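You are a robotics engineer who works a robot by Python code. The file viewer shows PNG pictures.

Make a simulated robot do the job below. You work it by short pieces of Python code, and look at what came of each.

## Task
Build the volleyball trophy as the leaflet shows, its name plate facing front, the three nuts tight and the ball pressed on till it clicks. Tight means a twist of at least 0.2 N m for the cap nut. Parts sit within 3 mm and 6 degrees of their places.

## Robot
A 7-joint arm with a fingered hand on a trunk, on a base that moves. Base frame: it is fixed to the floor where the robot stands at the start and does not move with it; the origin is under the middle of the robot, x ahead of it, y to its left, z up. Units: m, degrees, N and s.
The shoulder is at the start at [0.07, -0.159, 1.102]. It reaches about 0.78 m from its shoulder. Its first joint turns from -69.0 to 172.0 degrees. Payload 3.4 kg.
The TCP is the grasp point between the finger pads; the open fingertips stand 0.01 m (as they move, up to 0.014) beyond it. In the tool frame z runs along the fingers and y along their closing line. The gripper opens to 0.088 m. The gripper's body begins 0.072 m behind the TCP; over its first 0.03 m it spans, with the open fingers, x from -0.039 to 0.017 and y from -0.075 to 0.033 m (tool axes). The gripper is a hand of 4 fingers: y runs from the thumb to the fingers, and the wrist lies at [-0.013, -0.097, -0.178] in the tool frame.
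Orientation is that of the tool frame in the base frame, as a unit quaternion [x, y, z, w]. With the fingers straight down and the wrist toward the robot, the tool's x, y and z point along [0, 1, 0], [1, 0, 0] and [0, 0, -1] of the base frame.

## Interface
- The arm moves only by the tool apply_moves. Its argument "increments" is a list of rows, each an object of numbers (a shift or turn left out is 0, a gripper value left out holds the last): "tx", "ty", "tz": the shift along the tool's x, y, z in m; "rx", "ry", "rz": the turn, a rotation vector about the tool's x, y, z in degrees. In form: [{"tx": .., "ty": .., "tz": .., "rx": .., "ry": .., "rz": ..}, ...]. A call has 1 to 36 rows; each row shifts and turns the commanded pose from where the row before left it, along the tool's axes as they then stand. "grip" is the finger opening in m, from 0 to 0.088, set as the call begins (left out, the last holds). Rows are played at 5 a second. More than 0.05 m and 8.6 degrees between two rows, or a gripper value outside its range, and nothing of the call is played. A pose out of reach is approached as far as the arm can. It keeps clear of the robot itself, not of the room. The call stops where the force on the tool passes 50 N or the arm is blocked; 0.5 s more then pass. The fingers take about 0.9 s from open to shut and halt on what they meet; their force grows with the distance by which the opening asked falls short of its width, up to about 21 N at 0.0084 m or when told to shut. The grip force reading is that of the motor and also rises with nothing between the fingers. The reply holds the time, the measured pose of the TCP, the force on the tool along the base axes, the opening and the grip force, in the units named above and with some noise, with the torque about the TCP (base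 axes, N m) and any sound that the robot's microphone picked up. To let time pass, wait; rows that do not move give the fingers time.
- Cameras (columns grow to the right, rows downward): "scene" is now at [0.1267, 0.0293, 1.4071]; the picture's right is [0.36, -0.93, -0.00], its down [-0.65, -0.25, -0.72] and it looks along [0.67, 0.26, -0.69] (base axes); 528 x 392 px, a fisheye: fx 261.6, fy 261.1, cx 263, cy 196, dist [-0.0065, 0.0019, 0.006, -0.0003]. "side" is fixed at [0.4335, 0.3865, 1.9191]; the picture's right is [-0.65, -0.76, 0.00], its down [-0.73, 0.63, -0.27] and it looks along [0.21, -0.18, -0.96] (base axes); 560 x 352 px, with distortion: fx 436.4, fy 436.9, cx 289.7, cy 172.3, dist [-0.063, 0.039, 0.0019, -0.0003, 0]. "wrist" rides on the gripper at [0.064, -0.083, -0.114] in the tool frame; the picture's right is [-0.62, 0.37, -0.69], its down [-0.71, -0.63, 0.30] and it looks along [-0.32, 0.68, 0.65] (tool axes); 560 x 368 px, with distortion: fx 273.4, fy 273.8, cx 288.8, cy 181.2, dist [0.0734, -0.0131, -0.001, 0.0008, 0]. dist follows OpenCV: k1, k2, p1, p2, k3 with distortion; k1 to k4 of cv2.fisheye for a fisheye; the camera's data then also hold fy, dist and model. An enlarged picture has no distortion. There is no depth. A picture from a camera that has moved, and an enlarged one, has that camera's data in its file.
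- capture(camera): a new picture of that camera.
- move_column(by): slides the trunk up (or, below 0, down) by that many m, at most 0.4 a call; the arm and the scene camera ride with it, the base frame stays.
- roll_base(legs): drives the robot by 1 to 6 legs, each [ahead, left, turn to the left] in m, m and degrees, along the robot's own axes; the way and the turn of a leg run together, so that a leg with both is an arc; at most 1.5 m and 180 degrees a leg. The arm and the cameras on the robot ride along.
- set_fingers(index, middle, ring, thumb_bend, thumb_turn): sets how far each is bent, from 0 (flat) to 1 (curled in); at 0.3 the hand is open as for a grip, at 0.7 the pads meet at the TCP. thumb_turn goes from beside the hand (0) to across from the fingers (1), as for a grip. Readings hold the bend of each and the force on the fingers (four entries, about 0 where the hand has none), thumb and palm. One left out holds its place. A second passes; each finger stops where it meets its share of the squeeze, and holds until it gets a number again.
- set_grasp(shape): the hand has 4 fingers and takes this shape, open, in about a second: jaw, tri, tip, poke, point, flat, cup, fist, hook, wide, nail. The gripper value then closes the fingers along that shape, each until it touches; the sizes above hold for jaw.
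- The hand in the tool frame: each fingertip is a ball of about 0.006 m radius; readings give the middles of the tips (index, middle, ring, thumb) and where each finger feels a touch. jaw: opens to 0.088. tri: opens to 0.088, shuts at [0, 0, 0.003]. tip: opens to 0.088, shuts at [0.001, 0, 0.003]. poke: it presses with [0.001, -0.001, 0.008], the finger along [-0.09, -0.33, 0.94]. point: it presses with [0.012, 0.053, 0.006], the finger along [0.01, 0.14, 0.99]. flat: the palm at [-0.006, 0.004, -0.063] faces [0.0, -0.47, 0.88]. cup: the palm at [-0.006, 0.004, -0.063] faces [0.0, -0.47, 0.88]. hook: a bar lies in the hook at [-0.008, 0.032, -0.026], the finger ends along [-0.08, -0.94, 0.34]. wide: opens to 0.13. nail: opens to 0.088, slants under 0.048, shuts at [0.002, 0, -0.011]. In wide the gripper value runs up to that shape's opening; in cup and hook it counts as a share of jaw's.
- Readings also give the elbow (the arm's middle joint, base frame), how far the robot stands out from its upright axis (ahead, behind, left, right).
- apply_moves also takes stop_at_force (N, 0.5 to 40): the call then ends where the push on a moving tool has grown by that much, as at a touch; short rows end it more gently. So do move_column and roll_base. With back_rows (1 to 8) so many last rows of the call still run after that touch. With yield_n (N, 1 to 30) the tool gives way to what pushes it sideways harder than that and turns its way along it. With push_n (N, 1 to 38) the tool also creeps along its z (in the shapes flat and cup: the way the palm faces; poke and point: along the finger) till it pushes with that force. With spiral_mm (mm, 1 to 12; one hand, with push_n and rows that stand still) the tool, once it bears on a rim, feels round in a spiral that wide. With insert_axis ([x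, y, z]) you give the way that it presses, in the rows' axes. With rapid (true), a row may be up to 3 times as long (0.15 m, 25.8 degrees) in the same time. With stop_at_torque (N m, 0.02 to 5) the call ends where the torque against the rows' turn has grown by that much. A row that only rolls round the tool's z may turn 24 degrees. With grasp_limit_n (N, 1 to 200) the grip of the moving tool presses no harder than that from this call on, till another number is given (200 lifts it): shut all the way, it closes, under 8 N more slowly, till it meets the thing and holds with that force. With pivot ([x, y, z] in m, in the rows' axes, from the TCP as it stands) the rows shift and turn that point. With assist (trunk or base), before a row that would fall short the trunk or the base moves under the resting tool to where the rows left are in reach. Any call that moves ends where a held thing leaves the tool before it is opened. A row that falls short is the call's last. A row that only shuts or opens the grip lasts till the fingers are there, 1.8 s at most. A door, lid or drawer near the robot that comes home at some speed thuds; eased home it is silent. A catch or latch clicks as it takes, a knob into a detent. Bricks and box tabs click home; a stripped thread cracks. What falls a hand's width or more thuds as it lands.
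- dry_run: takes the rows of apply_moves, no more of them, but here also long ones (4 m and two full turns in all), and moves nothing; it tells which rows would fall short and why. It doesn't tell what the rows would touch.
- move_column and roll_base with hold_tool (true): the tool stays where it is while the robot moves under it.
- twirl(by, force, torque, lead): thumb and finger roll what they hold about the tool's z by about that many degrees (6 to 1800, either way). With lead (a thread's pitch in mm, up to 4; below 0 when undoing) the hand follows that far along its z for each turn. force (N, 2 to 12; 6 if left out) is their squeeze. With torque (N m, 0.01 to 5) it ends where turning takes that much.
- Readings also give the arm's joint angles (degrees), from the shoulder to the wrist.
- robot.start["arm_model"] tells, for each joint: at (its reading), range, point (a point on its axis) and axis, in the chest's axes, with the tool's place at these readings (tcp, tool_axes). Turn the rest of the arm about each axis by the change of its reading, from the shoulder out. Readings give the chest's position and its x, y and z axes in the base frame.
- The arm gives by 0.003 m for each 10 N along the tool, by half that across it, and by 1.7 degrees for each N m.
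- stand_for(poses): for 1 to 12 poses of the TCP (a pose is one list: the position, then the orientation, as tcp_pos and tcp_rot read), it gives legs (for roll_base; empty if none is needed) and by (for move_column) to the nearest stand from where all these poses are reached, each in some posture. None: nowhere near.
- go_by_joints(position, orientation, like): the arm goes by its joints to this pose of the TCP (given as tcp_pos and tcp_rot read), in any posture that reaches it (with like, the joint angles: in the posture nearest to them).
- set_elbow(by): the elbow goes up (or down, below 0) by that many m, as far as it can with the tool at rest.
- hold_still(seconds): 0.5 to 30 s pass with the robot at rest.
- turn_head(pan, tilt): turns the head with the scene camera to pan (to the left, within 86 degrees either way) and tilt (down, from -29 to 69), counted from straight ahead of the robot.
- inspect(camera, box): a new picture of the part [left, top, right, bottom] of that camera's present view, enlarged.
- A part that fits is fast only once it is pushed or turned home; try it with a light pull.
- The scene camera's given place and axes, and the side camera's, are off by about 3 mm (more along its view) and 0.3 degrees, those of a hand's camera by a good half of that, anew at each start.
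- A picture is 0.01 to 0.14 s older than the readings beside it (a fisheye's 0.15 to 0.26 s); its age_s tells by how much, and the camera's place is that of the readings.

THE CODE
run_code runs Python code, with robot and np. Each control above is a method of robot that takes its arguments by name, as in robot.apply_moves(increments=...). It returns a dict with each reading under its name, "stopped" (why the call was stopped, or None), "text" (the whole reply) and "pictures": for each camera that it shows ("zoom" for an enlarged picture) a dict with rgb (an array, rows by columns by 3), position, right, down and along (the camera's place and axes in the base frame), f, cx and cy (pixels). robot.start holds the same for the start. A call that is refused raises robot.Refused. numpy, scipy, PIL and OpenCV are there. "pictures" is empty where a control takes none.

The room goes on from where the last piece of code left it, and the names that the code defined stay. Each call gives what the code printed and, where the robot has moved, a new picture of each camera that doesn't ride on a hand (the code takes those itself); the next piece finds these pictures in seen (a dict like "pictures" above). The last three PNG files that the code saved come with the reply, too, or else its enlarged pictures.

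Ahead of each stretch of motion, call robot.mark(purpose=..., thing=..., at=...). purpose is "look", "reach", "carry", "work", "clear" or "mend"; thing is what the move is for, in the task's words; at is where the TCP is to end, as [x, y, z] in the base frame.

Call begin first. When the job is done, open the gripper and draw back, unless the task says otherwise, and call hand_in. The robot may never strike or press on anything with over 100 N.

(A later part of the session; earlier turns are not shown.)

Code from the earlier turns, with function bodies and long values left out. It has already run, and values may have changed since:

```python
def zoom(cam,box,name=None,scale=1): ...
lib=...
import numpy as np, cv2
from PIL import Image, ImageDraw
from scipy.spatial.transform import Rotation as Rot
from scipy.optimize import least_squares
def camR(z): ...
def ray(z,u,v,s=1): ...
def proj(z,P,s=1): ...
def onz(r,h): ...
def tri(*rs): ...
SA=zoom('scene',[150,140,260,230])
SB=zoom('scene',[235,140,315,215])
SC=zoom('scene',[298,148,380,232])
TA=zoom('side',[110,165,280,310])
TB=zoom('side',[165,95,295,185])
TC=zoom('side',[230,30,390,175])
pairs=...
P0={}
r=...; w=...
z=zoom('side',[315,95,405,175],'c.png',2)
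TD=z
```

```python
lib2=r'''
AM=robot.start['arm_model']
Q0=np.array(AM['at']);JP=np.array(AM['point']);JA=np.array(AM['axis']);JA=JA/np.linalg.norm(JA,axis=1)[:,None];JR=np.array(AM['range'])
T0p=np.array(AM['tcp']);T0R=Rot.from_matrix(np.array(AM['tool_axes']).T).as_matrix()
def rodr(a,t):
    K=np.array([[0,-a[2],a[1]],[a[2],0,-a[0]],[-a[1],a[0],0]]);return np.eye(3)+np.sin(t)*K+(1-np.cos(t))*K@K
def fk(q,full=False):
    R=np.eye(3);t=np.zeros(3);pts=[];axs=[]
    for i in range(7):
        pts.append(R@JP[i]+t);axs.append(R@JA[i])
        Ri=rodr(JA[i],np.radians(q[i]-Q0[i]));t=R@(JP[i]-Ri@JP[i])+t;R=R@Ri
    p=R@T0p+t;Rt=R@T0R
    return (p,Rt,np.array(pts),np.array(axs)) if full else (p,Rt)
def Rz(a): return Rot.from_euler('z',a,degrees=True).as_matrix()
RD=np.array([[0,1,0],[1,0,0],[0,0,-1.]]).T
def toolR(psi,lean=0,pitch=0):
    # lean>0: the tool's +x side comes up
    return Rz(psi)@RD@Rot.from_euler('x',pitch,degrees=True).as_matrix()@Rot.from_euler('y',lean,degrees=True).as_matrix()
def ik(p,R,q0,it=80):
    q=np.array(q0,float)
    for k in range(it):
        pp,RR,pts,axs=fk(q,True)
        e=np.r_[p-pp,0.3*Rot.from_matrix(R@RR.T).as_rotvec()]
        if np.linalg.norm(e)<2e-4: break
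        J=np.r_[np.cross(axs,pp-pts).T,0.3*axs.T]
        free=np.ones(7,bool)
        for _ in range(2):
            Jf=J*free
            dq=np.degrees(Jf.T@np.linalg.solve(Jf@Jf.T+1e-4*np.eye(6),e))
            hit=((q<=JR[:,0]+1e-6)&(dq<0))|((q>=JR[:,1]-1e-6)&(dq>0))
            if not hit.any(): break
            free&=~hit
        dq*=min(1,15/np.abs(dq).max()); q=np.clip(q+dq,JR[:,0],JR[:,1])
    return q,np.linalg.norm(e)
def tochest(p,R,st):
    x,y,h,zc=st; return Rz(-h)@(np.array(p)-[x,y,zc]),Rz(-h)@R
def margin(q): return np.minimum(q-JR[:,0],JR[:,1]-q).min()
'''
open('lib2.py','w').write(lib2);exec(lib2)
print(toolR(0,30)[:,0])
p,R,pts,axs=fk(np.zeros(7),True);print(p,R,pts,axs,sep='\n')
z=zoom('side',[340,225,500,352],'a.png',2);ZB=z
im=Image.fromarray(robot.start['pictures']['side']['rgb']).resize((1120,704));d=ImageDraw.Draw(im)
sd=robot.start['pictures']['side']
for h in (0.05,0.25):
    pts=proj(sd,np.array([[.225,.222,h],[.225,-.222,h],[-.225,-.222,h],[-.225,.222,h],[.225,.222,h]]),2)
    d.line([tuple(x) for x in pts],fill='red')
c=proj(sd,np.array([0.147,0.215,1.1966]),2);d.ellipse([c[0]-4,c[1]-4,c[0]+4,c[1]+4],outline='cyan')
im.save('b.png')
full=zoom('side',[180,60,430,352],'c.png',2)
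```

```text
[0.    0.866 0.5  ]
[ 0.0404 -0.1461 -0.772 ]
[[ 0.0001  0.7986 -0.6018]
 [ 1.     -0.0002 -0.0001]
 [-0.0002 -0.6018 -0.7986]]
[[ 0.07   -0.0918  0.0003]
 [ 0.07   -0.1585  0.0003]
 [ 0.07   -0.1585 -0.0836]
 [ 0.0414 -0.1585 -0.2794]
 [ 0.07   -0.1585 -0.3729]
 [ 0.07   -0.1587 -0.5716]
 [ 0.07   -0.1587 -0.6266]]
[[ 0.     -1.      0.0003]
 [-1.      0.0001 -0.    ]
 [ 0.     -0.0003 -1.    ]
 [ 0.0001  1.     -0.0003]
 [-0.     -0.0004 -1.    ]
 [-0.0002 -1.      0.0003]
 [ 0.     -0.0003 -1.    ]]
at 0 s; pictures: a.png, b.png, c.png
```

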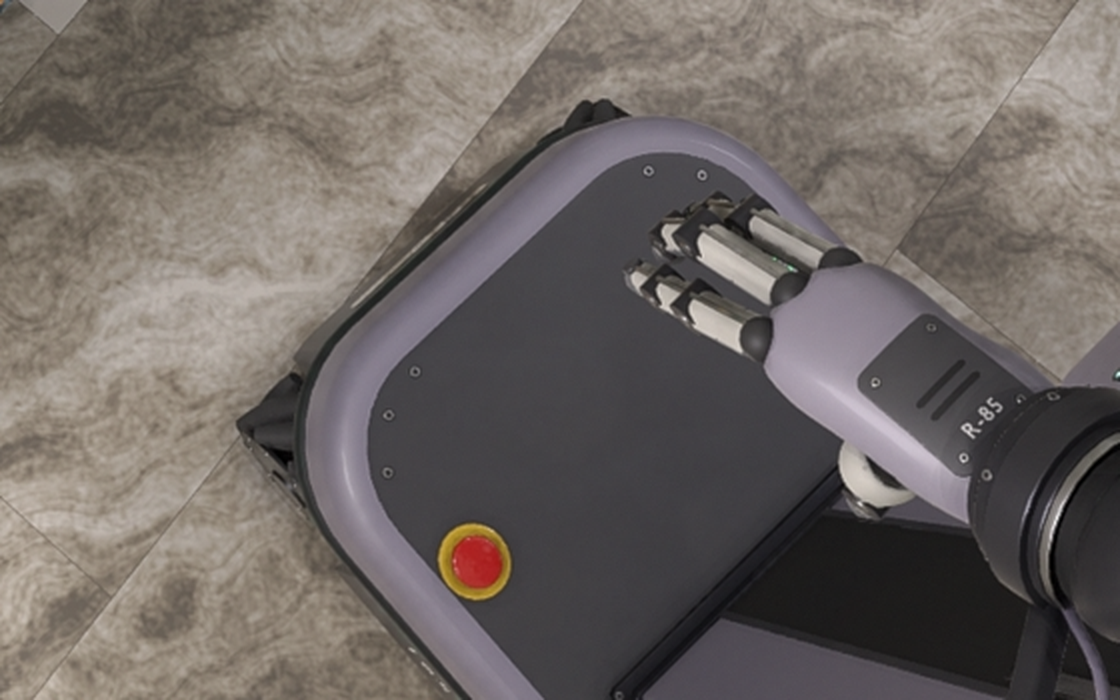

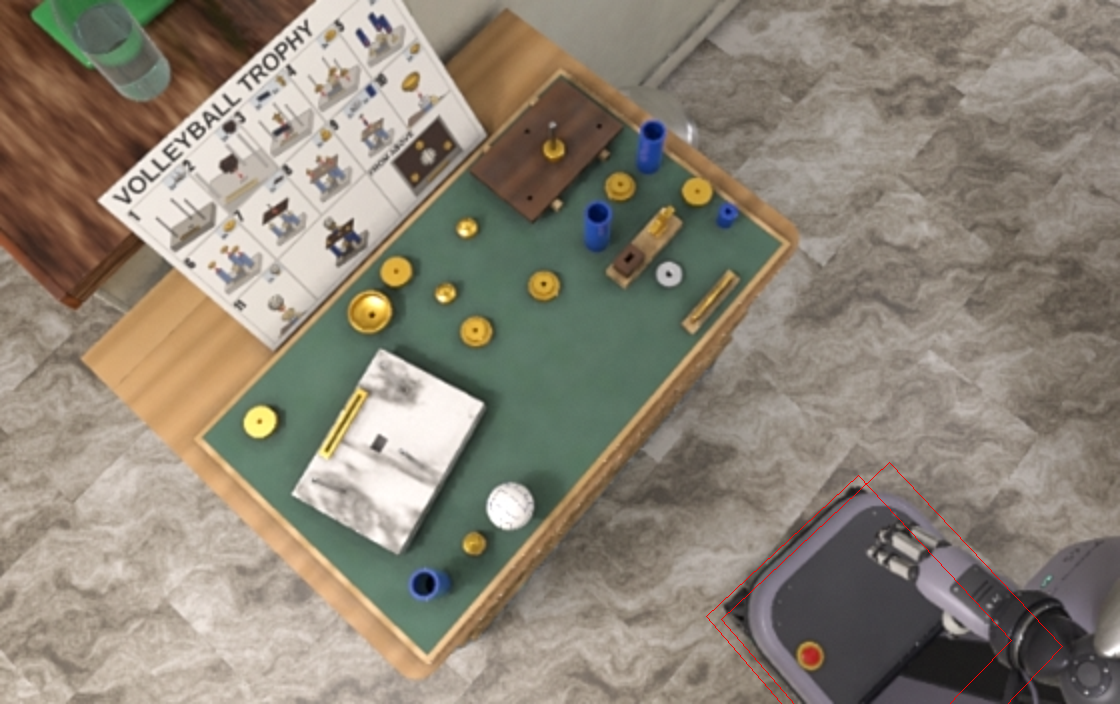

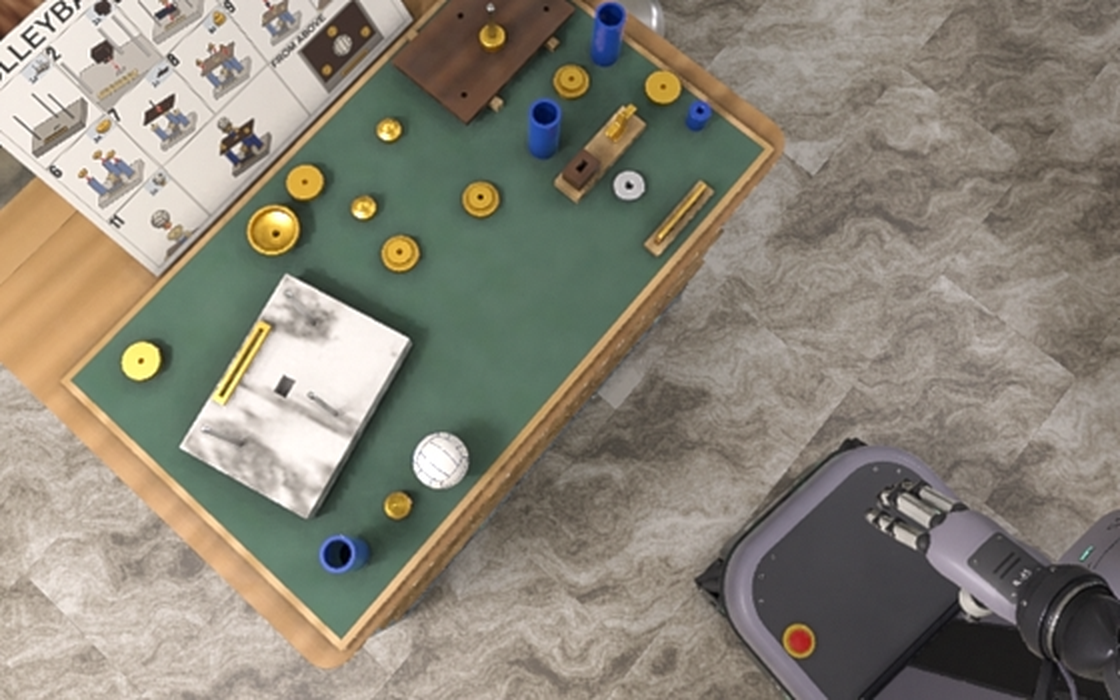

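```python
a=onz(ray(full,355,652,2),0.805);b=onz(ray(full,778,155,2),0.805);print(a,b)
hd=np.degrees(np.arctan2(b[0]-a[0],a[1]-b[1]));print('heading',hd)
for nm,uv,h in [('matFL',(343,638),.811),('matFR',(766,146),.811),('matBL',(70,381),.811)]:
    print(nm,onz(ray(full,*uv,2),h))
for nm,uv,h in [('plate1',(450,555),.845),('plate2',(610,370),.845),('capR',(459,6),.826),('spacer',(596,93),.845),('standc1',(389,591),.823),('standc2',(597,351),.823)]:
    P0[nm]=onz(ray(TD,*uv,2),h);print(nm,P0[nm])
for nm,uv,h in [('pocket',(538,271),.843),('slot',(451,224),.851),('nut1',(762,511),.84)]:
    P0[nm]=onz(ray(TA,*uv,2),h);print(nm,P0[nm])
U=np.array([np.cos(np.radians(hd)),np.sin(np.radians(hd))]);V=np.array([-U[1],U[0]])
print('edge u',a[:2]@U,b[:2]@U,'v',a[:2]@V,b[:2]@V)
rng=np.random.default_rng(0)
seeds=[Q0,[40,30,0,80,0,0,0],[60,60,40,80,60,30,0],[60,80,70,70,90,50,-60],[60,40,30,60,-90,-50,100],[80,80,70,60,20,60,60],[80,80,70,60,20,60,-100]]
def reach(p,R,st):
    pc,Rc=tochest(p,R,st);best=None
    for s0 in seeds:
        q,e=ik(pc,Rc,s0,40)
        if e<1e-3: return q
    return None
def stand(u,v,h,zc=1.103): xy=u*U+v*V; return (xy[0],xy[1],h,zc)
st=stand(0.29,0.30,hd)
print(st)
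for nm,p,lean in [('plinth',[.71,.066,.842],30),('pocket',[.729,.464,.862],30),('plate',[.595,-.01,.84],30),('slot',[.763,.478,.868],30),('capL',[.854,.5655,.822],0),('deck',[.897,.038,.87],0),('deckput',[.73,.465,1.0],0),('tube3',[.811,-.062,.885],0),('capR',[.745,-.11,.82],0),('rodL',[.708,.533,.85],30)]:
    print(nm,[psi for psi in range(-180,180,20) if reach(p,toolR(psi,lean),st) is not None])
```

```text
[0.4774 0.5734 0.805 ] [ 0.5858 -0.1309  0.805 ]
heading 8.748967906688483
matFL [0.4956 0.5734 0.811 ]
matFR [ 0.6019 -0.1254  0.811 ]
matBL [0.8945 0.6365 0.811 ]
plate1 [0.595  0.0513 0.845 ]
plate2 [ 0.6067 -0.0249  0.845 ]
capR [ 0.7296 -0.0797  0.826 ]
spacer [ 0.6756 -0.0838  0.845 ]
standc1 [0.6019 0.0661 0.823 ]
standc2 [ 0.6174 -0.0345  0.823 ]
pocket [0.7302 0.4613 0.843 ]
slot [0.777  0.4803 0.851 ]
nut1 [0.5595 0.4491 0.84  ]
edge u 0.5590837070899127 0.5590837070899127 v 0.4940779487795313 -0.21846389540679484
(np.float64(0.24099395794919173), np.float64(0.3406198940637249), np.float64(8.748967906688483), 1.103)
plinth [-180, -160, -140, -120, -100, -80, -60, -40, -20, 0, 20, 40, 60, 80, 100, 120, 140, 160]
pocket [-120, -100, -80, -60, -40, -20, 0, 20, 40, 60, 80, 100]
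plate [-180, -160, -140, -120, -100, -60, -40, -20, 0, 20, 40, 60, 80, 100, 120, 140, 160]
slot [-100, -80, -60, -40, -20, 0, 20, 40, 60, 80]
capL [0, 20, 40, 60]
deck [-100, -80, -60, -40, -20, 0, 20, 40]
deckput [-100, -80, -60, -40, -20, 0, 20, 40, 60, 80, 100, 120, 140, 160]
tube3 [-140, -120, -100, -80, -60, -40, -20, 0, 20, 40, 60]
capR [-160, -140, -120, -100, -80, -60, -40, -20, 0, 20, 40, 60]
rodL [-80, -60, -40, -20, 0, 20, 40, 60, 80, 100]
at 0 s; pictures: none, as the robot has not moved
```

```python
def tool_of(r): return np.array(r['tcp_pos']),Rot.from_quat(r['tcp_rot']).as_matrix()
p0,R0=tool_of(robot.start)
W0=zoom('wrist',[170,110,560,368])
def overlay(z,lines,name,s=2,pts=(),crop=None):
    im=Image.fromarray(z['rgb']);im=im.resize((int(im.width*s),int(im.height*s)),Image.LANCZOS);d=ImageDraw.Draw(im)
    for L in lines:
        col='red'
        if isinstance(L,tuple): L,col=L
        d.line([tuple(x) for x in proj(z,np.array(L),s)],fill=col)
    for q in pts:
        lab=''
        if isinstance(q,tuple): q,lab=q
        c=proj(z,np.array(q),s);d.ellipse([c[0]-2,c[1]-2,c[0]+2,c[1]+2],outline='cyan');d.text((c[0]+3,c[1]),lab,fill='cyan')
    if crop: im=im.crop(crop)
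    im.save(name)
L=[];Pn=[]
for y in np.arange(-0.08,0.071,0.02):
    L.append([p0+R0@[0.005,y,zz] for zz in (-0.11,0.02)]);Pn.append((p0+R0@[0.005,y,0.02],'y%d'%round(y*1000)))
for zz in np.arange(-0.1,0.021,0.02):
    L.append([p0+R0@[0.005,y,zz] for y in (-0.08,0.07)]);Pn.append((p0+R0@[0.005,0.07,zz],'z%d'%round(zz*1000)))
for t in robot.start['fingertips']: Pn.append(p0+R0@t)
overlay(W0,L,'a.png',2,Pn)
Z2=zoom('side',[420,245,560,352])
L=[];Pn=[]
for x in np.arange(-0.06,0.041,0.02):
    L.append([p0+R0@[x,y,-0.07] for y in (-0.1,0.06)]);Pn.append((p0+R0@[x,0.06,-0.07],'x%d'%round(x*1000)))
for y in np.arange(-0.1,0.061,0.02):
    L.append([p0+R0@[x,y,-0.07] for x in (-0.06,0.04)]);Pn.append((p0+R0@[0.04,y,-0.07],'y%d'%round(y*1000)))
for t in robot.start['fingertips']: Pn.append(p0+R0@t)
Pn.append((p0+R0@[-0.013,-0.097,-0.178],'wrist'));Pn.append((p0+R0@[-0.013,-0.064,-0.134],'j7'))
overlay(Z2,L,'b.png',2,Pn)
print(onz(ray(full,655,330,2),0.03)[:2]@U,onz(ray(full,722,232,2),0.62)[:2]@U)
```

```text
0.5723484461532716 0.561484256512841
at 0 s; pictures: a.png, b.png
```

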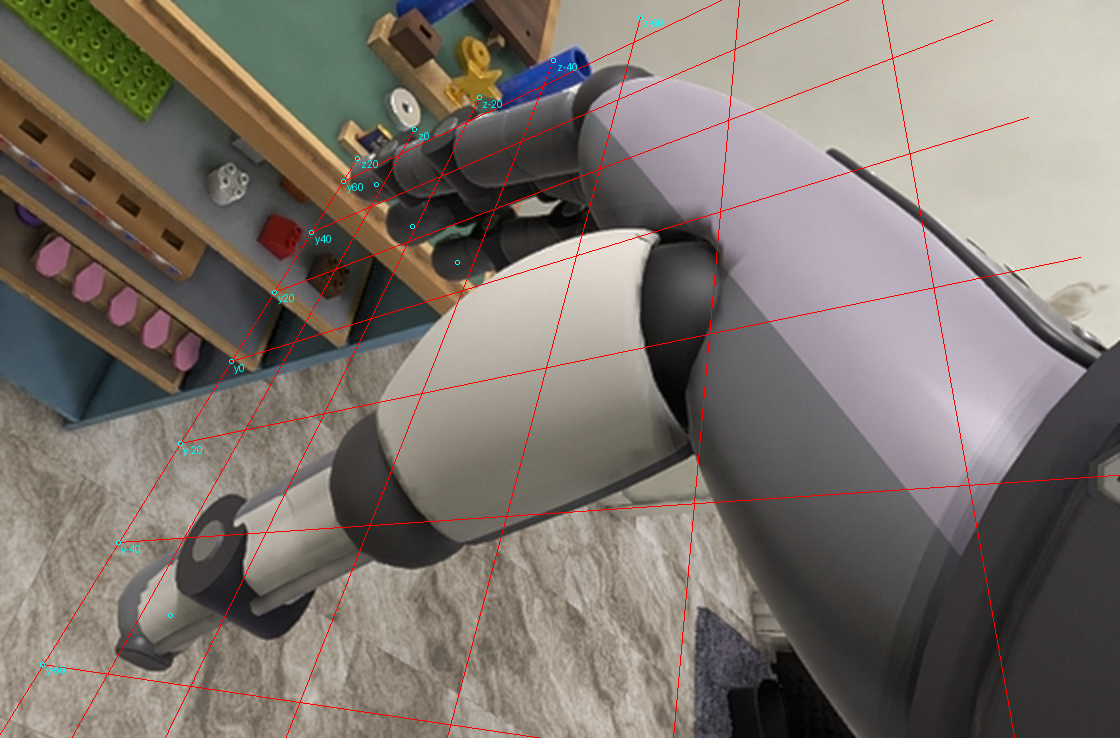

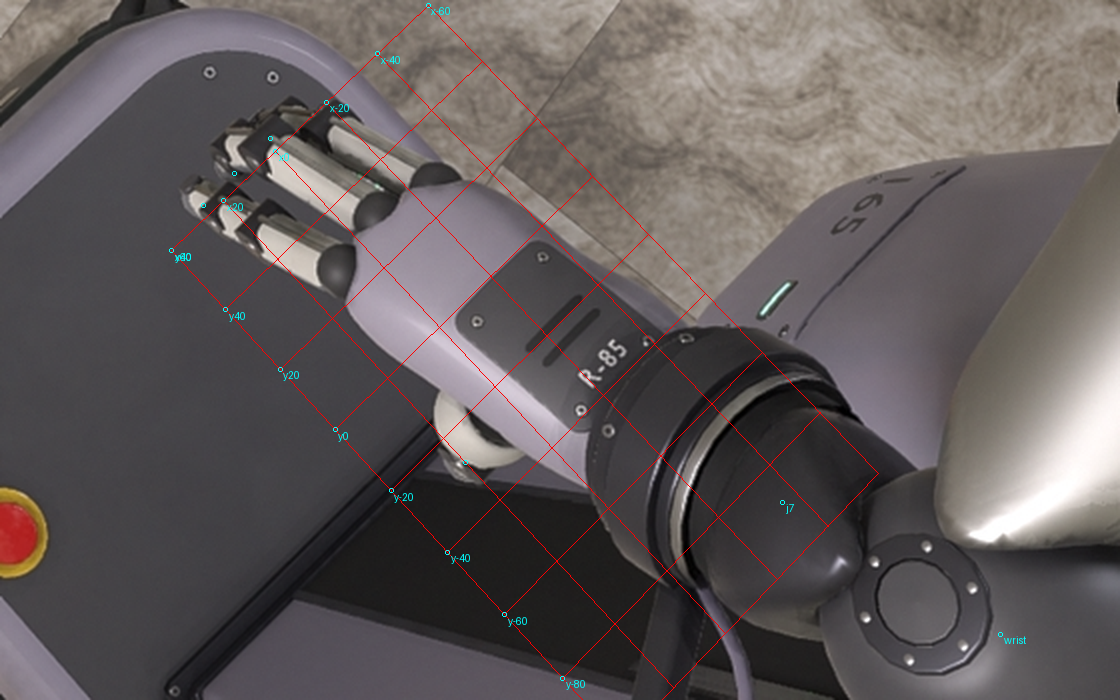

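```python
lib3=r'''
def mkrows(poses):
    rows=[]
    for (p0,R0),(p1,R1) in zip(poses[:-1],poses[1:]):
        t=R0.T@(p1-p0);w=Rot.from_matrix(R0.T@R1).as_rotvec(degrees=True)
        rows.append(dict(tx=float(t[0]),ty=float(t[1]),tz=float(t[2]),rx=float(w[0]),ry=float(w[1]),rz=float(w[2])))
    return rows
'''
open('lib3.py','w').write(lib3);exec(lib3)
def virt(st,wps):
    out=[]
    for w in wps:
        p,R=tochest(w[:3],toolR(*w[3:]),st);out.append((p+[0,0,1.103],R))
    return out
def dens(wps,maxa=60):
    out=[wps[0]]
    for a,b in zip(wps[:-1],wps[1:]):
        a=np.array(a,float);b=np.array(b,float);n=int(max(1,np.ceil(abs(b[3]-a[3])/maxa)))
        out+=[a+(b-a)*k/n for k in range(1,n+1)]
    return out
st=stand(0.305,0.38,hd);print(st)
for sg in (1,-1):
    h=180*sg
    wps=[[.71,.066,.92,8.8,0],[.71,.066,.842,8.8,0],[.71,.066,1.0,8.8,0],[.73,.461,1.02,21.8+h,0],[.73,.461,.862,21.8+h,0],[.73,.461,1.02,21.8+h,0],[.6,.013,.98,8.8+h,0],[.6,.013,.84,8.8+h,0],[.6,.013,.95,8.8+h,0],[.777,.48,1.02,21.8,0],[.777,.48,.87,21.8,0]]
    d=dens(wps);r=robot.dry_run(increments=mkrows([(p0,R0)]+virt(st,d)))
    print(sg,len(d),r)
```

```text
(np.float64(0.24365097511672723), np.float64(0.4219706178452096), np.float64(8.748967906688483), 1.103)
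1 16 {'stopped': None, 'text': 'would fall short: row 1, 2, 3, 4, 5, 6, 7, 8, 9, 10, 11, 12, 13, 14, 15 (row 1: joint 4 at its end (1 is at the shoulder); short by 0.484 m and 0.0 degrees; another posture of the arm reaches the last pose; with assist the robot looks for a place from which the rows are in reach)\nfingertips at the last pose, as now bent (base frame): [[0.582, -0.007, 0.868], [0.587, -0.02, 0.867], [0.59, -0.034, 0.87], [0.487, -0.034, 0.868]]', 'would fall short': 'row 1, 2, 3, 4, 5, 6, 7, 8, 9, 10, 11, 12, 13, 14, 15 (row 1: joint 4 at its end (1 is at the shoulder); short by 0.484 m and 0.0 degrees; another posture of the arm reaches the last pose; with assist the robot looks for a place from which the rows are in reach)', 'fingertips at the last pose, as now bent (base frame)': [[0.582, -0.007, 0.868], [0.587, -0.02, 0.867], [0.59, -0.034, 0.87], [0.487, -0.034, 0.868]], 'pictures': {}}
-1 16 {'stopped': None, 'text': 'would fall short: row 1, 2, 3, 4 (row 1: joint 4 at its end (1 is at the shoulder); short by 0.484 m and 0.0 degrees; another posture of the arm reaches the last pose; with assist the robot looks for a place from which the rows are in reach)\nfingertips at the last pose, as now bent (base frame): [[0.582, -0.007, 0.868], [0.587, -0.02, 0.867], [0.59, -0.034, 0.87], [0.487, -0.034, 0.869]]', 'would fall short': 'row 1, 2, 3, 4 (row 1: joint 4 at its end (1 is at the shoulder); short by 0.484 m and 0.0 degrees; another posture of the arm reaches the last pose; with assist the robot looks for a place from which the rows are in reach)', 'fingertips at the last pose, as now bent (base frame)': [[0.582, -0.007, 0.868], [0.587, -0.02, 0.867], [0.59, -0.034, 0.87], [0.487, -0.034, 0.869]], 'pictures': {}}
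at 0 s; pictures: scene, side
```

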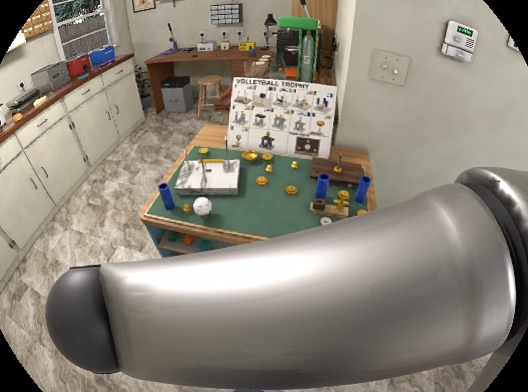

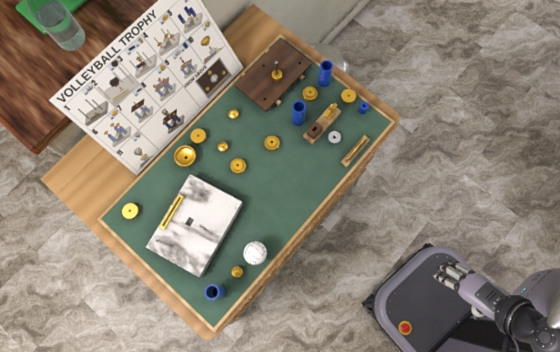

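```python
def dry(st,wps,start=None,show=True):
    d=dens(wps);ps=virt(st,d) if st is not None else [(np.array(w[:3],float),toolR(*w[3:])) for w in d]
    r=robot.dry_run(increments=mkrows([start or (p0,R0)]+ps))
    if show: print(len(d),r['text'].split('\nfingertips')[0])
    return r
for v in (0.38,0.42):
  st=stand(0.305,v,hd)
  for sg in (1,-1):
    h=180*sg
    wps=[[.7,.45,1.06,8.8,0],[.71,.066,.92,8.8,0],[.71,.066,.842,8.8,0],[.71,.066,1.0,8.8,0],[.73,.461,1.02,21.8+h,0],[.73,.461,.862,21.8+h,0],[.73,.461,1.02,21.8+h,0],[.6,.013,.98,8.8+h,0],[.6,.013,.84,8.8+h,0],[.6,.013,.95,8.8+h,0],[.777,.48,1.02,21.8,0],[.777,.48,.87,21.8,0]]
    print(v,sg);dry(st,wps)
for i,w in enumerate(dens(wps)):print(i+1,np.round(w,2))
```

```text
0.38 1
17 would fall short: row 5, 6, 7, 8, 16, 17 (row 5: joint 7 at its end (1 is at the shoulder); short by 0.097 m and 48.0 degrees; another posture of the arm reaches the last pose; with assist the robot looks for a place from which the rows are in reach)
0.38 -1
17 every row is in reach
0.42 1
17 would fall short: row 2, 3, 4, 5, 6, 7, 8, 16, 17 (row 2: joint 7 at its end (1 is at the shoulder); short by 0.05 m and 0.0 degrees; another posture of the arm reaches the last pose; with assist the robot looks for a place from which the rows are in reach)
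0.42 -1
17 would fall short: row 2, 3, 4 (row 2: joint 7 at its end (1 is at the shoulder); short by 0.05 m and 0.0 degrees; another posture of the arm reaches the last pose; with assist the robot looks for a place from which the rows are in reach)
1 [0.7  0.45 1.06 8.8  0.  ]
2 [0.71 0.07 0.92 8.8  0.  ]
3 [0.71 0.07 0.84 8.8  0.  ]
4 [0.71 0.07 1.   8.8  0.  ]
5 [  0.72   0.2    1.01 -46.87   0.  ]
6 [   0.72    0.33    1.01 -102.53    0.  ]
7 [   0.73    0.46    1.02 -158.2     0.  ]
8 [   0.73    0.46    0.86 -158.2     0.  ]
9 [   0.73    0.46    1.02 -158.2     0.  ]
10 [   0.6     0.01    0.98 -171.2     0.  ]
11 [   0.6     0.01    0.84 -171.2     0.  ]
12 [   0.6     0.01    0.95 -171.2     0.  ]
13 [   0.64    0.13    0.97 -122.95    0.  ]
14 [  0.69   0.25   0.98 -74.7    0.  ]
15 [  0.73   0.36   1.   -26.45   0.  ]
16 [ 0.78  0.48  1.02 21.8   0.  ]
17 [ 0.78  0.48  0.87 21.8   0.  ]
at 0 s; pictures: scene, side
```

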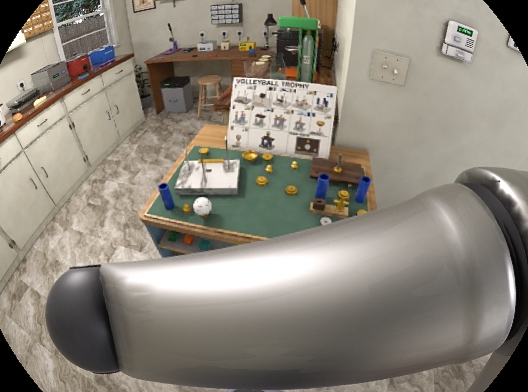

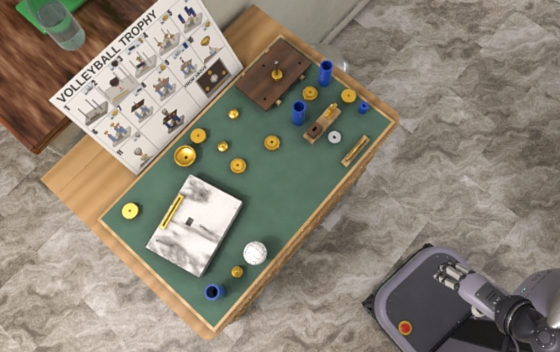

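```python
SH=np.array([0.07,-0.1585,0.0003]);WT=None
p_,R_,pts_,ax_=fk(Q0,True);WT=R_.T@(pts_[5]-p_);print(WT)
def swivel(q):
    p,R,pts,axs=fk(q,True);w=pts[5];e=pts[3];n=(w-SH)/np.linalg.norm(w-SH)
    up=np.array([0,0,1.])-n*n[2];up/=np.linalg.norm(up);rt=np.cross(n,up)
    return np.degrees(np.arctan2((e-SH)@rt,(e-SH)@up))
print('start swivel',swivel(Q0))
def iksw(p,R,sw,q0):
    def f(q):
        pp,RR=fk(q);return np.r_[(p-pp)*100,Rot.from_matrix(R@RR.T).as_rotvec()*30,((swivel(q)-sw+180)%360-180)*0.02]
    s=least_squares(f,q0,max_nfev=40);return s.x,np.abs(s.fun[:6]).max()
st=stand(0.305,0.37,hd)
for nm,p in [('plinth',[.71,.066,.842]),('pocket',[.73,.461,.862])]:
  for sw in (20,60):
    q=np.array([110,40,70,80,150,40,-120.]);print(nm,sw)
    for psi in [-60,-30,0,30,60,90]:
        q,e=iksw(*tochest(p,toolR(psi),st),sw,q)
        if psi==-60: qq=q.copy()
        print(psi,np.round(q),round(e,3))
    q=qq
    for psi in [-90,-120,-150,-180]:
        q,e=iksw(*tochest(p,toolR(psi),st),sw,q);print(psi,np.round(q),round(e,3))
```

```text
[-0.0126 -0.0969 -0.1778]
start swivel 35.78166088900903
plinth 20
-60 [147.  37. -16. 118.  65.  40. -43.] 0.0
-30 [154.  41. -27. 120.  31.  24. -45.] 0.0
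0 [158.  45. -34. 115. -47.   9.   1.] 0.0
30 [ 156.   48.  -35.  103. -137.   24.   63.] 0.0
60 [ 147.   51.  -27.   88. -158.   47.   60.] 0.0
90 [ 134.   51.  -15.   73. -170.   68.   47.] 0.0
-90 [140.  34.  -8. 108.  93.  53. -38.] 0.0
-120 [132.  34.  -3.  94. 115.  66. -31.] 0.0
-150 [125.  35.   1.  79. 134.  78. -21.] 0.0
-180 [119.  39.   2.  66. 149.  88.  -6.] 0.0
plinth 60
-60 [158.  71.  -5. 118.  55.  69. -63.] 0.0
-30 [187.  72. -35. 120.  47.  47. -90.] 0.0
0 [ 203.   71.  -52.  115.   67.   25. -138.] 0.0
30 [ 201.   74.  -50.  103.  128.   27. -222.] 0.0
60 [ 175.   77.  -24.   88.  148.   49. -264.] 0.0
90 [ 131.   75.   20.   73.  148.   72. -288.] 0.0
-90 [134.  67.  20. 108.  70.  84. -43.] 0.0
-120 [120.  62.  34.  94.  86.  94. -26.] 0.0
-150 [111.  59.  42.  79. 102. 100.  -9.] 0.0
-180 [105.  59.  47.  66. 116. 103.   8.] 0.0
pocket 20
-60 [127. -10.  32.  93. 114.  66. -37.] 0.0
-30 [132.  -5.  31. 107.  93.  51. -45.] 0.0
0 [135.   1.  27. 116.  66.  36. -51.] 0.0
30 [136.   7.  21. 117.  33.  18. -52.] 0.0
60 [ 134.   11.   17.  110.   79.   -9. -128.] 0.0
90 [ 129.   11.   16.   97.   34.  -31. -109.] 0.0
-90 [120. -12.  30.  77. 132.  80. -26.] 0.0
-120 [113. -12.  27.  62. 147.  91. -12.] 0.0
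-150 [109. -10.  24.  53. 162.  96.   7.] 0.0
-180 [109.  -4.  23.  55. 176.  90.  28.] 0.0
pocket 60
-60 [106.  11.  60.  93.  85.  94. -32.] 0.0
-30 [109.  18.  58. 107.  69.  82. -50.] 0.0
0 [112.  28.  54. 116.  57.  65. -72.] 0.0
30 [ 114.   36.   50.  117.   54.   43. -101.] 0.0
60 [ 114.   39.   48.  110.   86.   24. -159.] 0.0
90 [ 111.   37.   50.   97.  138.   34. -234.] 0.0
-90 [102.   5.  60.  77. 100. 102. -16.] 0.0
-120 [ 99.   3.  60.  62. 114. 106.   2.] 0.0
-150 [ 97.   4.  60.  53. 128. 106.  22.] 0.0
-180 [ 97.  10.  59.  55. 141.  97.  44.] 0.0
at 0 s; pictures: none, as the robot has not moved
```

```python
for u,v,zc in ((0.305,0.37,1.103),(0.305,0.34,1.103),(0.305,0.37,1.02)):
    st=stand(u,v,hd,zc);print('---',u,v,zc)
    wps=[[.7,.45,1.06,0,0],[.71,.066,.92,8.8,0],[.71,.066,.842,8.8,0],[.71,.066,1.0,8.8,0],[.73,.461,1.02,-158.2,0],[.73,.461,.862,-158.2,0],[.73,.461,1.02,-158.2,0],[.6,.013,.98,-171.2,0],[.6,.013,.84,-171.2,0],[.6,.013,.95,-171.2,0],[.777,.48,1.02,21.8,0],[.777,.48,.87,21.8,0],[.777,.48,1.02,21.8,0],[.719,0,.95,8.8,0],[.719,0,.86,8.8,0],[.719,0,1.0,8.8,0],[.73,.461,1.02,21.8,0],[.73,.461,.9,21.8,0]]
    dry(st,wps)
    for psi in (-30,-10,8.8):
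        wps=[[.7,.45,1.06,-20,0],[.897,.038,.95,psi,0],[.897,.038,.86,psi,0],[.897,.038,1.0,psi,0],[.73,.461,1.06,psi-167,0],[.73,.461,1.0,psi-167,0]]
        print('deck',psi,end=' ');dry(stand(u,v,hd,zc+0.1),wps)
```

```text
--- 0.305 0.37 1.103
Traceback (most recent call last):
  File "code13", line 5, in <module>
    dry(st,wps)
    ~~~^^^^^^^^
  File "code11", line 4, in dry
    r=robot.dry_run(increments=mkrows([start or (p0,R0)]+ps))
Refused: row 22 goes too far
at 0 s; pictures: scene, side
```

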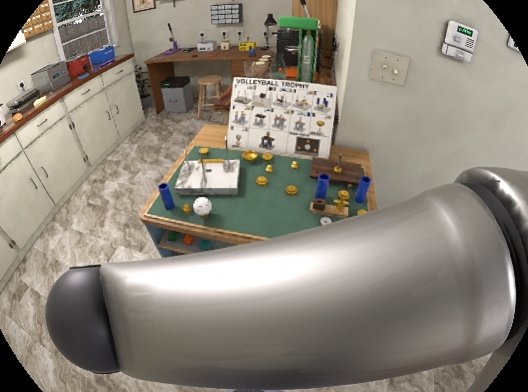

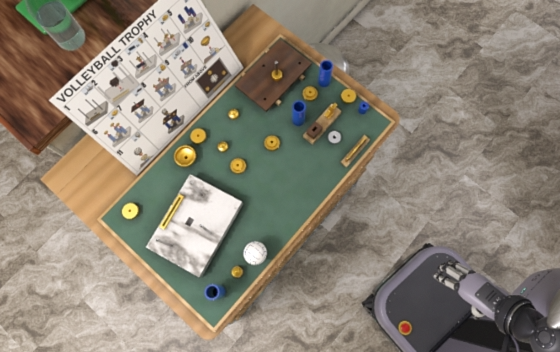

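```python
for u,v,zc in ((0.305,0.37,1.103),(0.305,0.34,1.103),(0.305,0.37,1.02)):
    st=stand(u,v,hd,zc);print('---',u,v,zc)
    wps=[[.7,.45,1.06,0,0],[.71,.066,.92,8.8,0],[.71,.066,.842,8.8,0],[.71,.066,1.0,8.8,0],[.73,.461,1.02,-158.2,0],[.73,.461,.862,-158.2,0],[.73,.461,1.02,-158.2,0],[.6,.013,.98,-171.2,0],[.6,.013,.84,-171.2,0],[.6,.013,.95,-171.2,0],[.777,.48,1.02,21.8,0],[.777,.48,.87,21.8,0]]
    dry(st,wps)
    dry(st,[[.777,.48,1.02,21.8,0],[.719,0,.95,8.8,0],[.719,0,.86,8.8,0],[.719,0,1.0,8.8,0],[.73,.461,1.02,21.8,0],[.73,.461,.9,21.8,0]])
    for psi in (-30,-10,8.8):
        wps=[[.7,.45,1.06,-20,0],[.897,.038,.95,psi,0],[.897,.038,.86,psi,0],[.897,.038,1.0,psi,0],[.73,.461,1.06,psi-167,0],[.73,.461,1.0,psi-167,0]]
        print('deck',psi,end=' ');dry(stand(u,v,hd,zc+0.1),wps)
```

```text
--- 0.305 0.37 1.103
17 every row is in reach
6 would fall short: row 2, 3, 4, 5 (row 2: joint 7 at its end (1 is at the shoulder); short by 0.082 m and 2.0 degrees; another posture of the arm reaches the last pose; with assist the robot looks for a place from which the rows are in reach)
deck -30 8 every row is in reach
deck -10 8 every row is in reach
deck 8.8 8 would fall short: row 2, 3, 4 (row 2: joint 7 at its end (1 is at the shoulder); short by 0.049 m and 3.0 degrees; another posture of the arm reaches the last pose; with assist the robot looks for a place from which the rows are in reach)
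--- 0.305 0.34 1.103
17 would fall short: row 7, 9 (row 7: joint 5, 6 at its end (1 is at the shoulder); short by 0.007 m and 3.0 degrees; another posture of the arm reaches the last pose; with assist the robot looks for a place from which the rows are in reach)
6 would fall short: row 2, 3, 4 (row 2: joint 7 at its end (1 is at the shoulder); short by 0.046 m and 1.0 degrees; another posture of the arm reaches the last pose; with assist the robot looks for a place from which the rows are in reach)
deck -30 8 every row is in reach
deck -10 8 every row is in reach
deck 8.8 8 would fall short: row 2, 3, 4 (row 2: joint 7 at its end (1 is at the shoulder); short by 0.03 m and 2.0 degrees; another posture of the arm reaches the last pose; with assist the robot looks for a place from which the rows are in reach)
--- 0.305 0.37 1.02
17 would fall short: row 7, 8, 9, 10, 14, 15, 16, 17 (row 7: joint 5, 6 at its end (1 is at the shoulder); short by 0.057 m and 24.0 degrees; another posture of the arm reaches the last pose; with assist the robot looks for a place from which the rows are in reach)
6 would fall short: row 2, 3, 4, 5 (row 2: joint 7 at its end (1 is at the shoulder); short by 0.075 m and 1.0 degrees; another posture of the arm reaches the last pose; with assist the robot looks for a place from which the rows are in reach)
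deck -30 8 every row is in reach
deck -10 8 every row is in reach
deck 8.8 8 would fall short: row 2, 3, 4, 7 (row 2: joint 7 at its end (1 is at the shoulder); short by 0.049 m and 3.0 degrees; another posture of the arm reaches the last pose; with assist the robot looks for a place from which the rows are in reach)
at 0 s; pictures: scene, side
```

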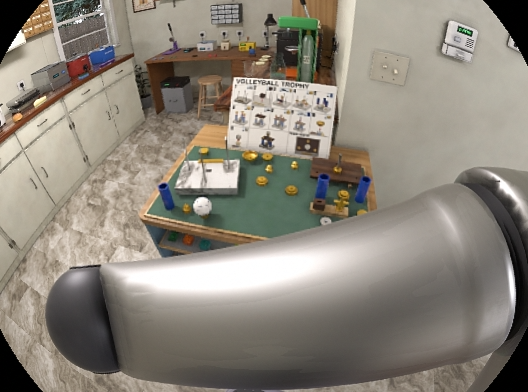

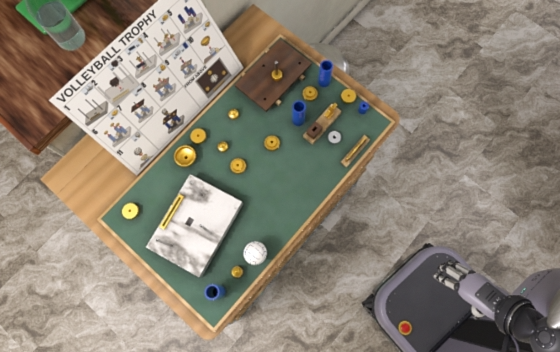

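```python
st=stand(0.302,0.38,hd)
th=np.radians(hd);d=np.array(st[:2]);vv=Rz(-hd/2)[:2,:2]@d/np.sinc(th/2/np.pi)
print(vv)
robot.mark(purpose='reach',thing='plinth',at=[0.71,0.066,0.842])
def show(r,keys=('stopped','time','tcp_pos','tcp_rot','contact_force','ft_torque','gripper_width','finger_force','joint angles')):
    print({k:(np.round(r[k],4).tolist() if isinstance(r.get(k),(list,np.ndarray,float)) else r.get(k)) for k in keys if k in r})
r=robot.roll_base(legs=[[float(vv[0]),float(vv[1]),float(hd)]]);print(r['text'])
r=robot.turn_head(pan=-15,tilt=56)
r=robot.set_grasp(shape='tri');print(r['text']);last=r
```

```text
[0.2724 0.4023]
time: 3.2
tcp_pos: [0.4386, 0.6005, 1.0823]
tcp_rot: [0.649, 0.761, 0.0, 0.0]
contact_force: [-1.2, 0.5, 0.5]
ft_torque: [0.01, -0.03, -0.03]
gripper_width: 0.0879
finger_force: 0.1
shape: jaw
bend: [0.3, 0.3, 0.3, 0.3, 0.97]
finger forces: [0.0, 0.0, 0.1, 0.0, 0.0, 0.0]
fingertips: [[0.0052, 0.0492, 0.0026], [-0.0086, 0.0497, 0.003], [-0.0229, 0.0504, 0.0002], [0.0003, -0.0493, 0.001]]
joint angles: [148.5, 0.2, 95.7, 118.3, 111.6, 84.7, -61.8]
elbow: [0.4692, 0.3213, 1.3415]
trunk travel left (down, up): [-0.725, 0.115]
robot x, y, heading: [0.2332, 0.4153, 9.0]
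stands out: [0.293, 0.258, 0.258, 0.263]
chest position: [0.2373, 0.4153, 1.1025]
chest axes: [[0.9877, 0.1561, -0.0002], [-0.1561, 0.9877, -0.0001], [0.0002, 0.0002, 1.0]]
head pan, tilt: [21.1, 43.9]
time: 5.5
tcp_pos: [0.4384, 0.6001, 1.0825]
tcp_rot: [0.649, 0.761, 0.0, 0.0]
contact_force: [-0.8, 0.7, -0.2]
ft_torque: [-0.05, 0.0, -0.02]
gripper_width: 0.0861
finger_force: 0.0
shape: tri
bend: [0.31, 0.3, 0.92, 0.3, 0.97]
finger forces: [0.0, 0.0, 0.0, 0.0, 0.0, 0.1]
fingertips: [[0.0076, 0.0487, 0.0027], [-0.0073, 0.0497, 0.0027], [-0.0217, -0.0059, -0.0416], [0.0003, -0.0493, 0.001]]
joint angles: [148.5, 0.1, 95.7, 118.3, 111.6, 84.7, -61.8]
elbow: [0.4692, 0.3213, 1.3415]
trunk travel left (down, up): [-0.725, 0.115]
robot x, y, heading: [0.2333, 0.4154, 9.0]
stands out: [0.293, 0.258, 0.258, 0.263]
chest position: [0.2371, 0.4149, 1.1025]
chest axes: [[0.9877, 0.1561, 0.0], [-0.1561, 0.9877, 0.0003], [0.0001, -0.0003, 1.0]]
head pan, tilt: [-15.0, 56.0]
at 6 s; pictures: scene, side
```

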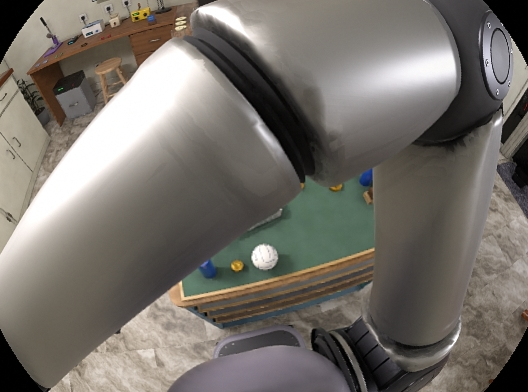

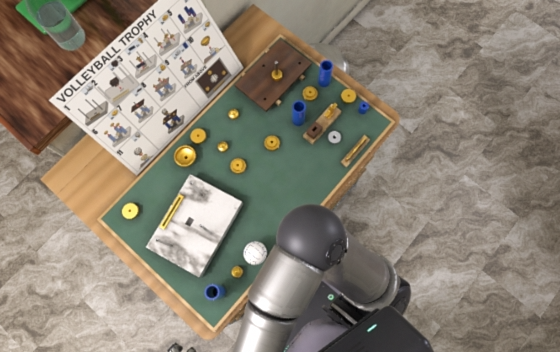

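```python
lib4=r'''
from scipy.ndimage import map_coordinates, gaussian_filter
SIZE={'wrist':(560,368),'scene':(528,392),'side':(560,352)}
if 'PAR' not in globals():
    PAR={}
    for c in SIZE:
        for k in range(6): PAR[c+str(k)]=0.0
    OBJ={}
def cor(z,par=None):
    par=par or PAR;c=z['kind'];R=z.get('_R')
    if R is None: R=z['_R']=camR(z)
    d=[par[c+str(k)] for k in range(6)]
    return np.array(z['position'])+R@np.array(d[:3]),R@Rot.from_rotvec(d[3:]).as_matrix()
def cz(z):
    p,R=cor(z);o=dict(z);o['position']=p;o['right'],o['down'],o['along']=R.T;o.pop('_R',None);return o
def pj(z,pR,P):
    q=(P-pR[0])@pR[1];return np.c_[z['f']*q[:,0]/q[:,2]+z['cx'],z['f']*q[:,1]/q[:,2]+z['cy']]
def cap(cam):
    z=robot.capture(camera=cam)['pictures'][cam];z['kind']=cam;return z
def look(cam,P,rad=0.0,raw=None,maxzoom=6.0):
    raw=raw or cap(cam);P=np.atleast_2d(np.array(P,float));c=cz(raw)
    Q=np.concatenate([P+rad*s*np.array(c[a]) for a in ('right','down') for s in (1,-1)])
    uv=proj(c,Q);lo=uv.min(0);hi=uv.max(0);W,H=SIZE[cam]
    asp=1.0 if cam=='scene' else H/W
    w=max(hi[0]-lo[0],(hi[1]-lo[1])/asp,W/maxzoom);h=min(w*asp,H);w=min(w,W);m=(lo+hi)/2
    l=np.clip(m[0]-w/2,0,W-w);t=np.clip(m[1]-h/2,0,H-h)
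    z=robot.inspect(camera=cam,box=[int(l),int(t),int(min(W,l+w+1)),int(min(H,t+h+1))])['pictures']['zoom'];z['kind']=cam
    return z
EZ=np.array([0,0,1.])
def seg(a,b,n=12,m=0.08):
    a=np.array(a,float);b=np.array(b,float);s=np.linspace(m,1-m,n)[:,None];return a+(b-a)*s,np.tile((b-a)/np.linalg.norm(b-a),(n,1))
def circ(c,r,cam,n=36,a0=-180,a1=180,ax=EZ):
    # angle 0 faces the camera
    c=np.array(c,float);e1=cam-c;e1=e1-ax*(e1@ax);e1/=np.linalg.norm(e1);e2=np.cross(ax,e1)
    a=np.radians(a0+(a1-a0)*(np.arange(n)+.5)/n)[:,None]
    return c+r*(np.cos(a)*e1+np.sin(a)*e2),-np.sin(a)*e1+np.cos(a)*e2
def sil(a,b,r,cam,s,n=12):
    a=np.array(a,float);b=np.array(b,float);ax=(b-a)/np.linalg.norm(b-a);e1=cam-a;e1=e1-ax*(e1@ax);D=np.linalg.norm(e1);e1/=D;e2=np.cross(ax,e1)
    k=min(r/D,.999);o=r*(k*e1+s*np.sqrt(1-k*k)*e2);return seg(a+o,b+o,n,0.03)
def sph(c,r,cam,n=40):
    c=np.array(c,float);v=cam-c;D=np.linalg.norm(v);v=v/D
    return circ(c+v*r*r/D,r*np.sqrt(1-(r/D)**2),c+np.cross(v,np.cross([.01,.02,-1.],v)),n,ax=v)
def rect(name,c,R,ha,hb,n=8):
    k=[c+R@[sa*ha,sb*hb,0] for sa,sb in ((1,1),(1,-1),(-1,-1),(-1,1))]
    return {name+'F':seg(k[0],k[1],n),name+'R':seg(k[1],k[2],n),name+'B':seg(k[2],k[3],n),name+'L':seg(k[3],k[0],n)}
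def curves(obj,par,cam,sel):
    cs=OBJ[obj](par,cam);ks=[k for k in cs if (sel is None or any(k.startswith(s) for s in sel))]
    return np.concatenate([cs[k][0] for k in ks]),np.concatenate([cs[k][1] for k in ks])
def edges(z,obj,sel,rng,thr=4.0):
    if '_im' not in z: z['_im']=gaussian_filter(z['rgb'].astype(np.float32),(0.8,0.8,0))
    pR=cor(z);P,T=curves(obj,PAR,pR[0],sel);uv=pj(z,pR,P);t=pj(z,pR,P+T*1e-4)-uv;t/=np.linalg.norm(t,axis=1)[:,None]+1e-12;n=np.c_[-t[:,1],t[:,0]]
    s=np.arange(-rng-1,rng+1.01,0.5);H,W=z['rgb'].shape[:2]
    X=uv[:,None,None,:]+n[:,None,None,:]*s[None,:,None,None]+t[:,None,None,:]*np.array([-1.5,0,1.5])[None,None,:,None]
    prof=np.stack([map_coordinates(z['_im'][...,c],[X[...,1],X[...,0]],order=1,mode='nearest').mean(2) for c in range(3)],-1)
    g=np.linalg.norm(prof[:,2:]-prof[:,:-2],axis=2);sc=s[1:-1]
    pk=np.zeros_like(g,bool);pk[:,1:-1]=(g[:,1:-1]>=g[:,:-2])&(g[:,1:-1]>g[:,2:])
    sco=np.sqrt(g)*pk*np.exp(-0.5*(sc/rng)**2*1.5);j=sco.argmax(1);i=np.arange(len(j));j=np.clip(j,1,g.shape[1]-2)
    a,b,c=g[i,j-1],g[i,j],g[i,j+1];off=sc[j]+0.5*np.clip(0.5*(a-c)/(a-2*b+c-1e-9),-1,1)
    ok=(b>thr)&(sco.max(1)>0)&(uv[:,0]>3)&(uv[:,1]>3)&(uv[:,0]<W-4)&(uv[:,1]<H-4)
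    if 'mask' in z:
        ok&=z['mask'][np.clip(uv[:,1].astype(int),0,H-1),np.clip(uv[:,0].astype(int),0,W-1)]
    return ok,uv+n*off[:,None],n
def fit(items,free,rngs=(8,4,2.5,2),prior=None,extra=None,verbose=True):
    prior=prior or {}
    for rng in rngs:
        E=[edges(z,o,s,rng) for z,o,s in items]
        def res(x,split=False):
            par=dict(PAR);par.update(zip(free,x));out=[]
            for (z,o,s),(ok,m,n) in zip(items,E):
                pR=cor(z,par);P,_=curves(o,par,pR[0],s);out.append((((pj(z,pR,P)-m)*n).sum(1))[ok]*z.get('w',1))
            if split: return out
            out.append(np.array([(par[k]-v)/sg for k,(v,sg) in prior.items()]))
            if extra: out.append(extra(par))
            return np.concatenate(out)
        sol=least_squares(res,[PAR[k] for k in free],loss='cauchy',f_scale=max(0.5,rng/5),x_scale=1e-3,max_nfev=25)
        PAR.update(zip(free,map(float,sol.x)))
    if verbose:
        print(' '.join('%s/%s:%d,%.2f'%(z['kind'],o,len(r),np.median(np.abs(r)) if len(r) else -1) for (z,o,s),r in zip(items,res(sol.x,True))))
        try: sd=np.sqrt(np.diag(np.linalg.pinv(sol.jac.T@sol.jac)))*0.5
        except Exception: sd=np.zeros(len(free))
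        print(' '.join('%s=%.4f(%.2f)'%(k,PAR[k],s*1e3) for k,s in zip(free,sd)))
def drawv(z,items,s=2,rng=None,pts=()):
    im=Image.fromarray(z['rgb']);im=im.resize((int(im.width*s),int(im.height*s)),Image.BICUBIC);d=ImageDraw.Draw(im);pR=cor(z)
    for zz,o,sel in items:
        if zz is not z: continue
        P,_=curves(o,PAR,pR[0],sel)
        for u in (pj(z,pR,P)+.5)*s-.5: d.ellipse([u[0]-1,u[1]-1,u[0]+1,u[1]+1],fill='red')
    for q in pts:
        u=(pj(z,pR,np.array([q],float))[0]+.5)*s-.5;d.line([u[0]-4,u[1],u[0]+4,u[1]],fill='cyan');d.line([u[0],u[1]-4,u[0],u[1]+4],fill='cyan')
    return im
def sheet(ims,name,cols=2):
    w=max(i.width for i in ims);h=max(i.height for i in ims);cols=min(cols,len(ims));rows=-(-len(ims)//cols)
    o=Image.new('RGB',(w*cols,h*rows))
    for k,i in enumerate(ims): o.paste(i,((k%cols)*w,(k//cols)*h))
    o.save(name)
def Bf(p=None):
    p=p or PAR;return np.array([p['bx'],p['by'],p['bz']]),Rz(np.degrees(p['bh']))
def rodpos(k,p=None,h=0.0):
    p=p or PAR;c,R=Bf(p);return c+R@{'L':[p['ra'],p['rb'],h],'R':[p['ra'],-p['rb'],h],'B':[p['rc'],0,h]}[k]
def o_base(p,cam):
    c,R=Bf(p);o=rect('top',c,R,p['ha'],p['hb'],16)
    for k in 'LRB':
        for s in (1,-1): o['rod'+k+str(s)]=sil(rodpos(k,p,0.012),rodpos(k,p,0.118),p['rr'],cam,s,14)
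    o.update(rect('pock',c+R@[p['pa'],0,0],R,p['pha'],p['phb'],5))
    o.update(rect('hold',c+R@[p['sa'],0,p['sh']],R,p['sha'],p['shb'],8))
    o.update(rect('slot',c+R@[p['sa'],0,p['sh']],R,p['sia'],p['sib'],8))
    return o
OBJ['base']=o_base
'''
open('lib4.py','w').write(lib4);exec(lib4)
PAR.update(bx=.7149,by=.4583,bz=.843,bh=np.radians(21.8),ha=.076,hb=.105,ra=.0208,rb=.0718,rc=-.0495,rr=.003,pa=.0153,pha=.0055,phb=.0085,sa=.066,sh=.008,sha=.006,shb=.041,sia=.002,sib=.036)
for z in (SA,SB,SC): z['kind']='scene'
for z in (TA,TB,TC,TD): z['kind']='side'
raw=cap('wrist');W1raw=raw
c,R=Bf()
W1=look('wrist',[c+R@[a*.08,b*.11,0] for a in (1,-1) for b in (1,-1)]+[rodpos(k,h=.135) for k in 'LRB'],0.005,raw)
T1=look('side',[c+R@[a*.08,b*.11,0] for a in (1,-1) for b in (1,-1)],0.005)
T2=look('side',[c+R@[.04,0,0]],0.03)
it=[(W1,'base',None),(SA,'base',None),(T1,'base',None),(T2,'base',None)]
Image.fromarray(raw['rgb']).resize((1120,736)).save('a.png')
sheet([drawv(z,it,1.5) for z in (W1,T1,T2,SA)],'b.png')
print(raw['position'],camR(raw).T@tool_of(last)[1],tool_of(last)[1].T@(raw['position']-tool_of(last)[0]))
```

```text
[0.3466 0.6514 1.1968] [[-0.6197  0.3678 -0.6933]
 [-0.714  -0.6311  0.3034]
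 [-0.3259  0.683   0.6537]] [ 0.0651 -0.0826 -0.1143]
at 6 s; pictures: a.png, b.png
```

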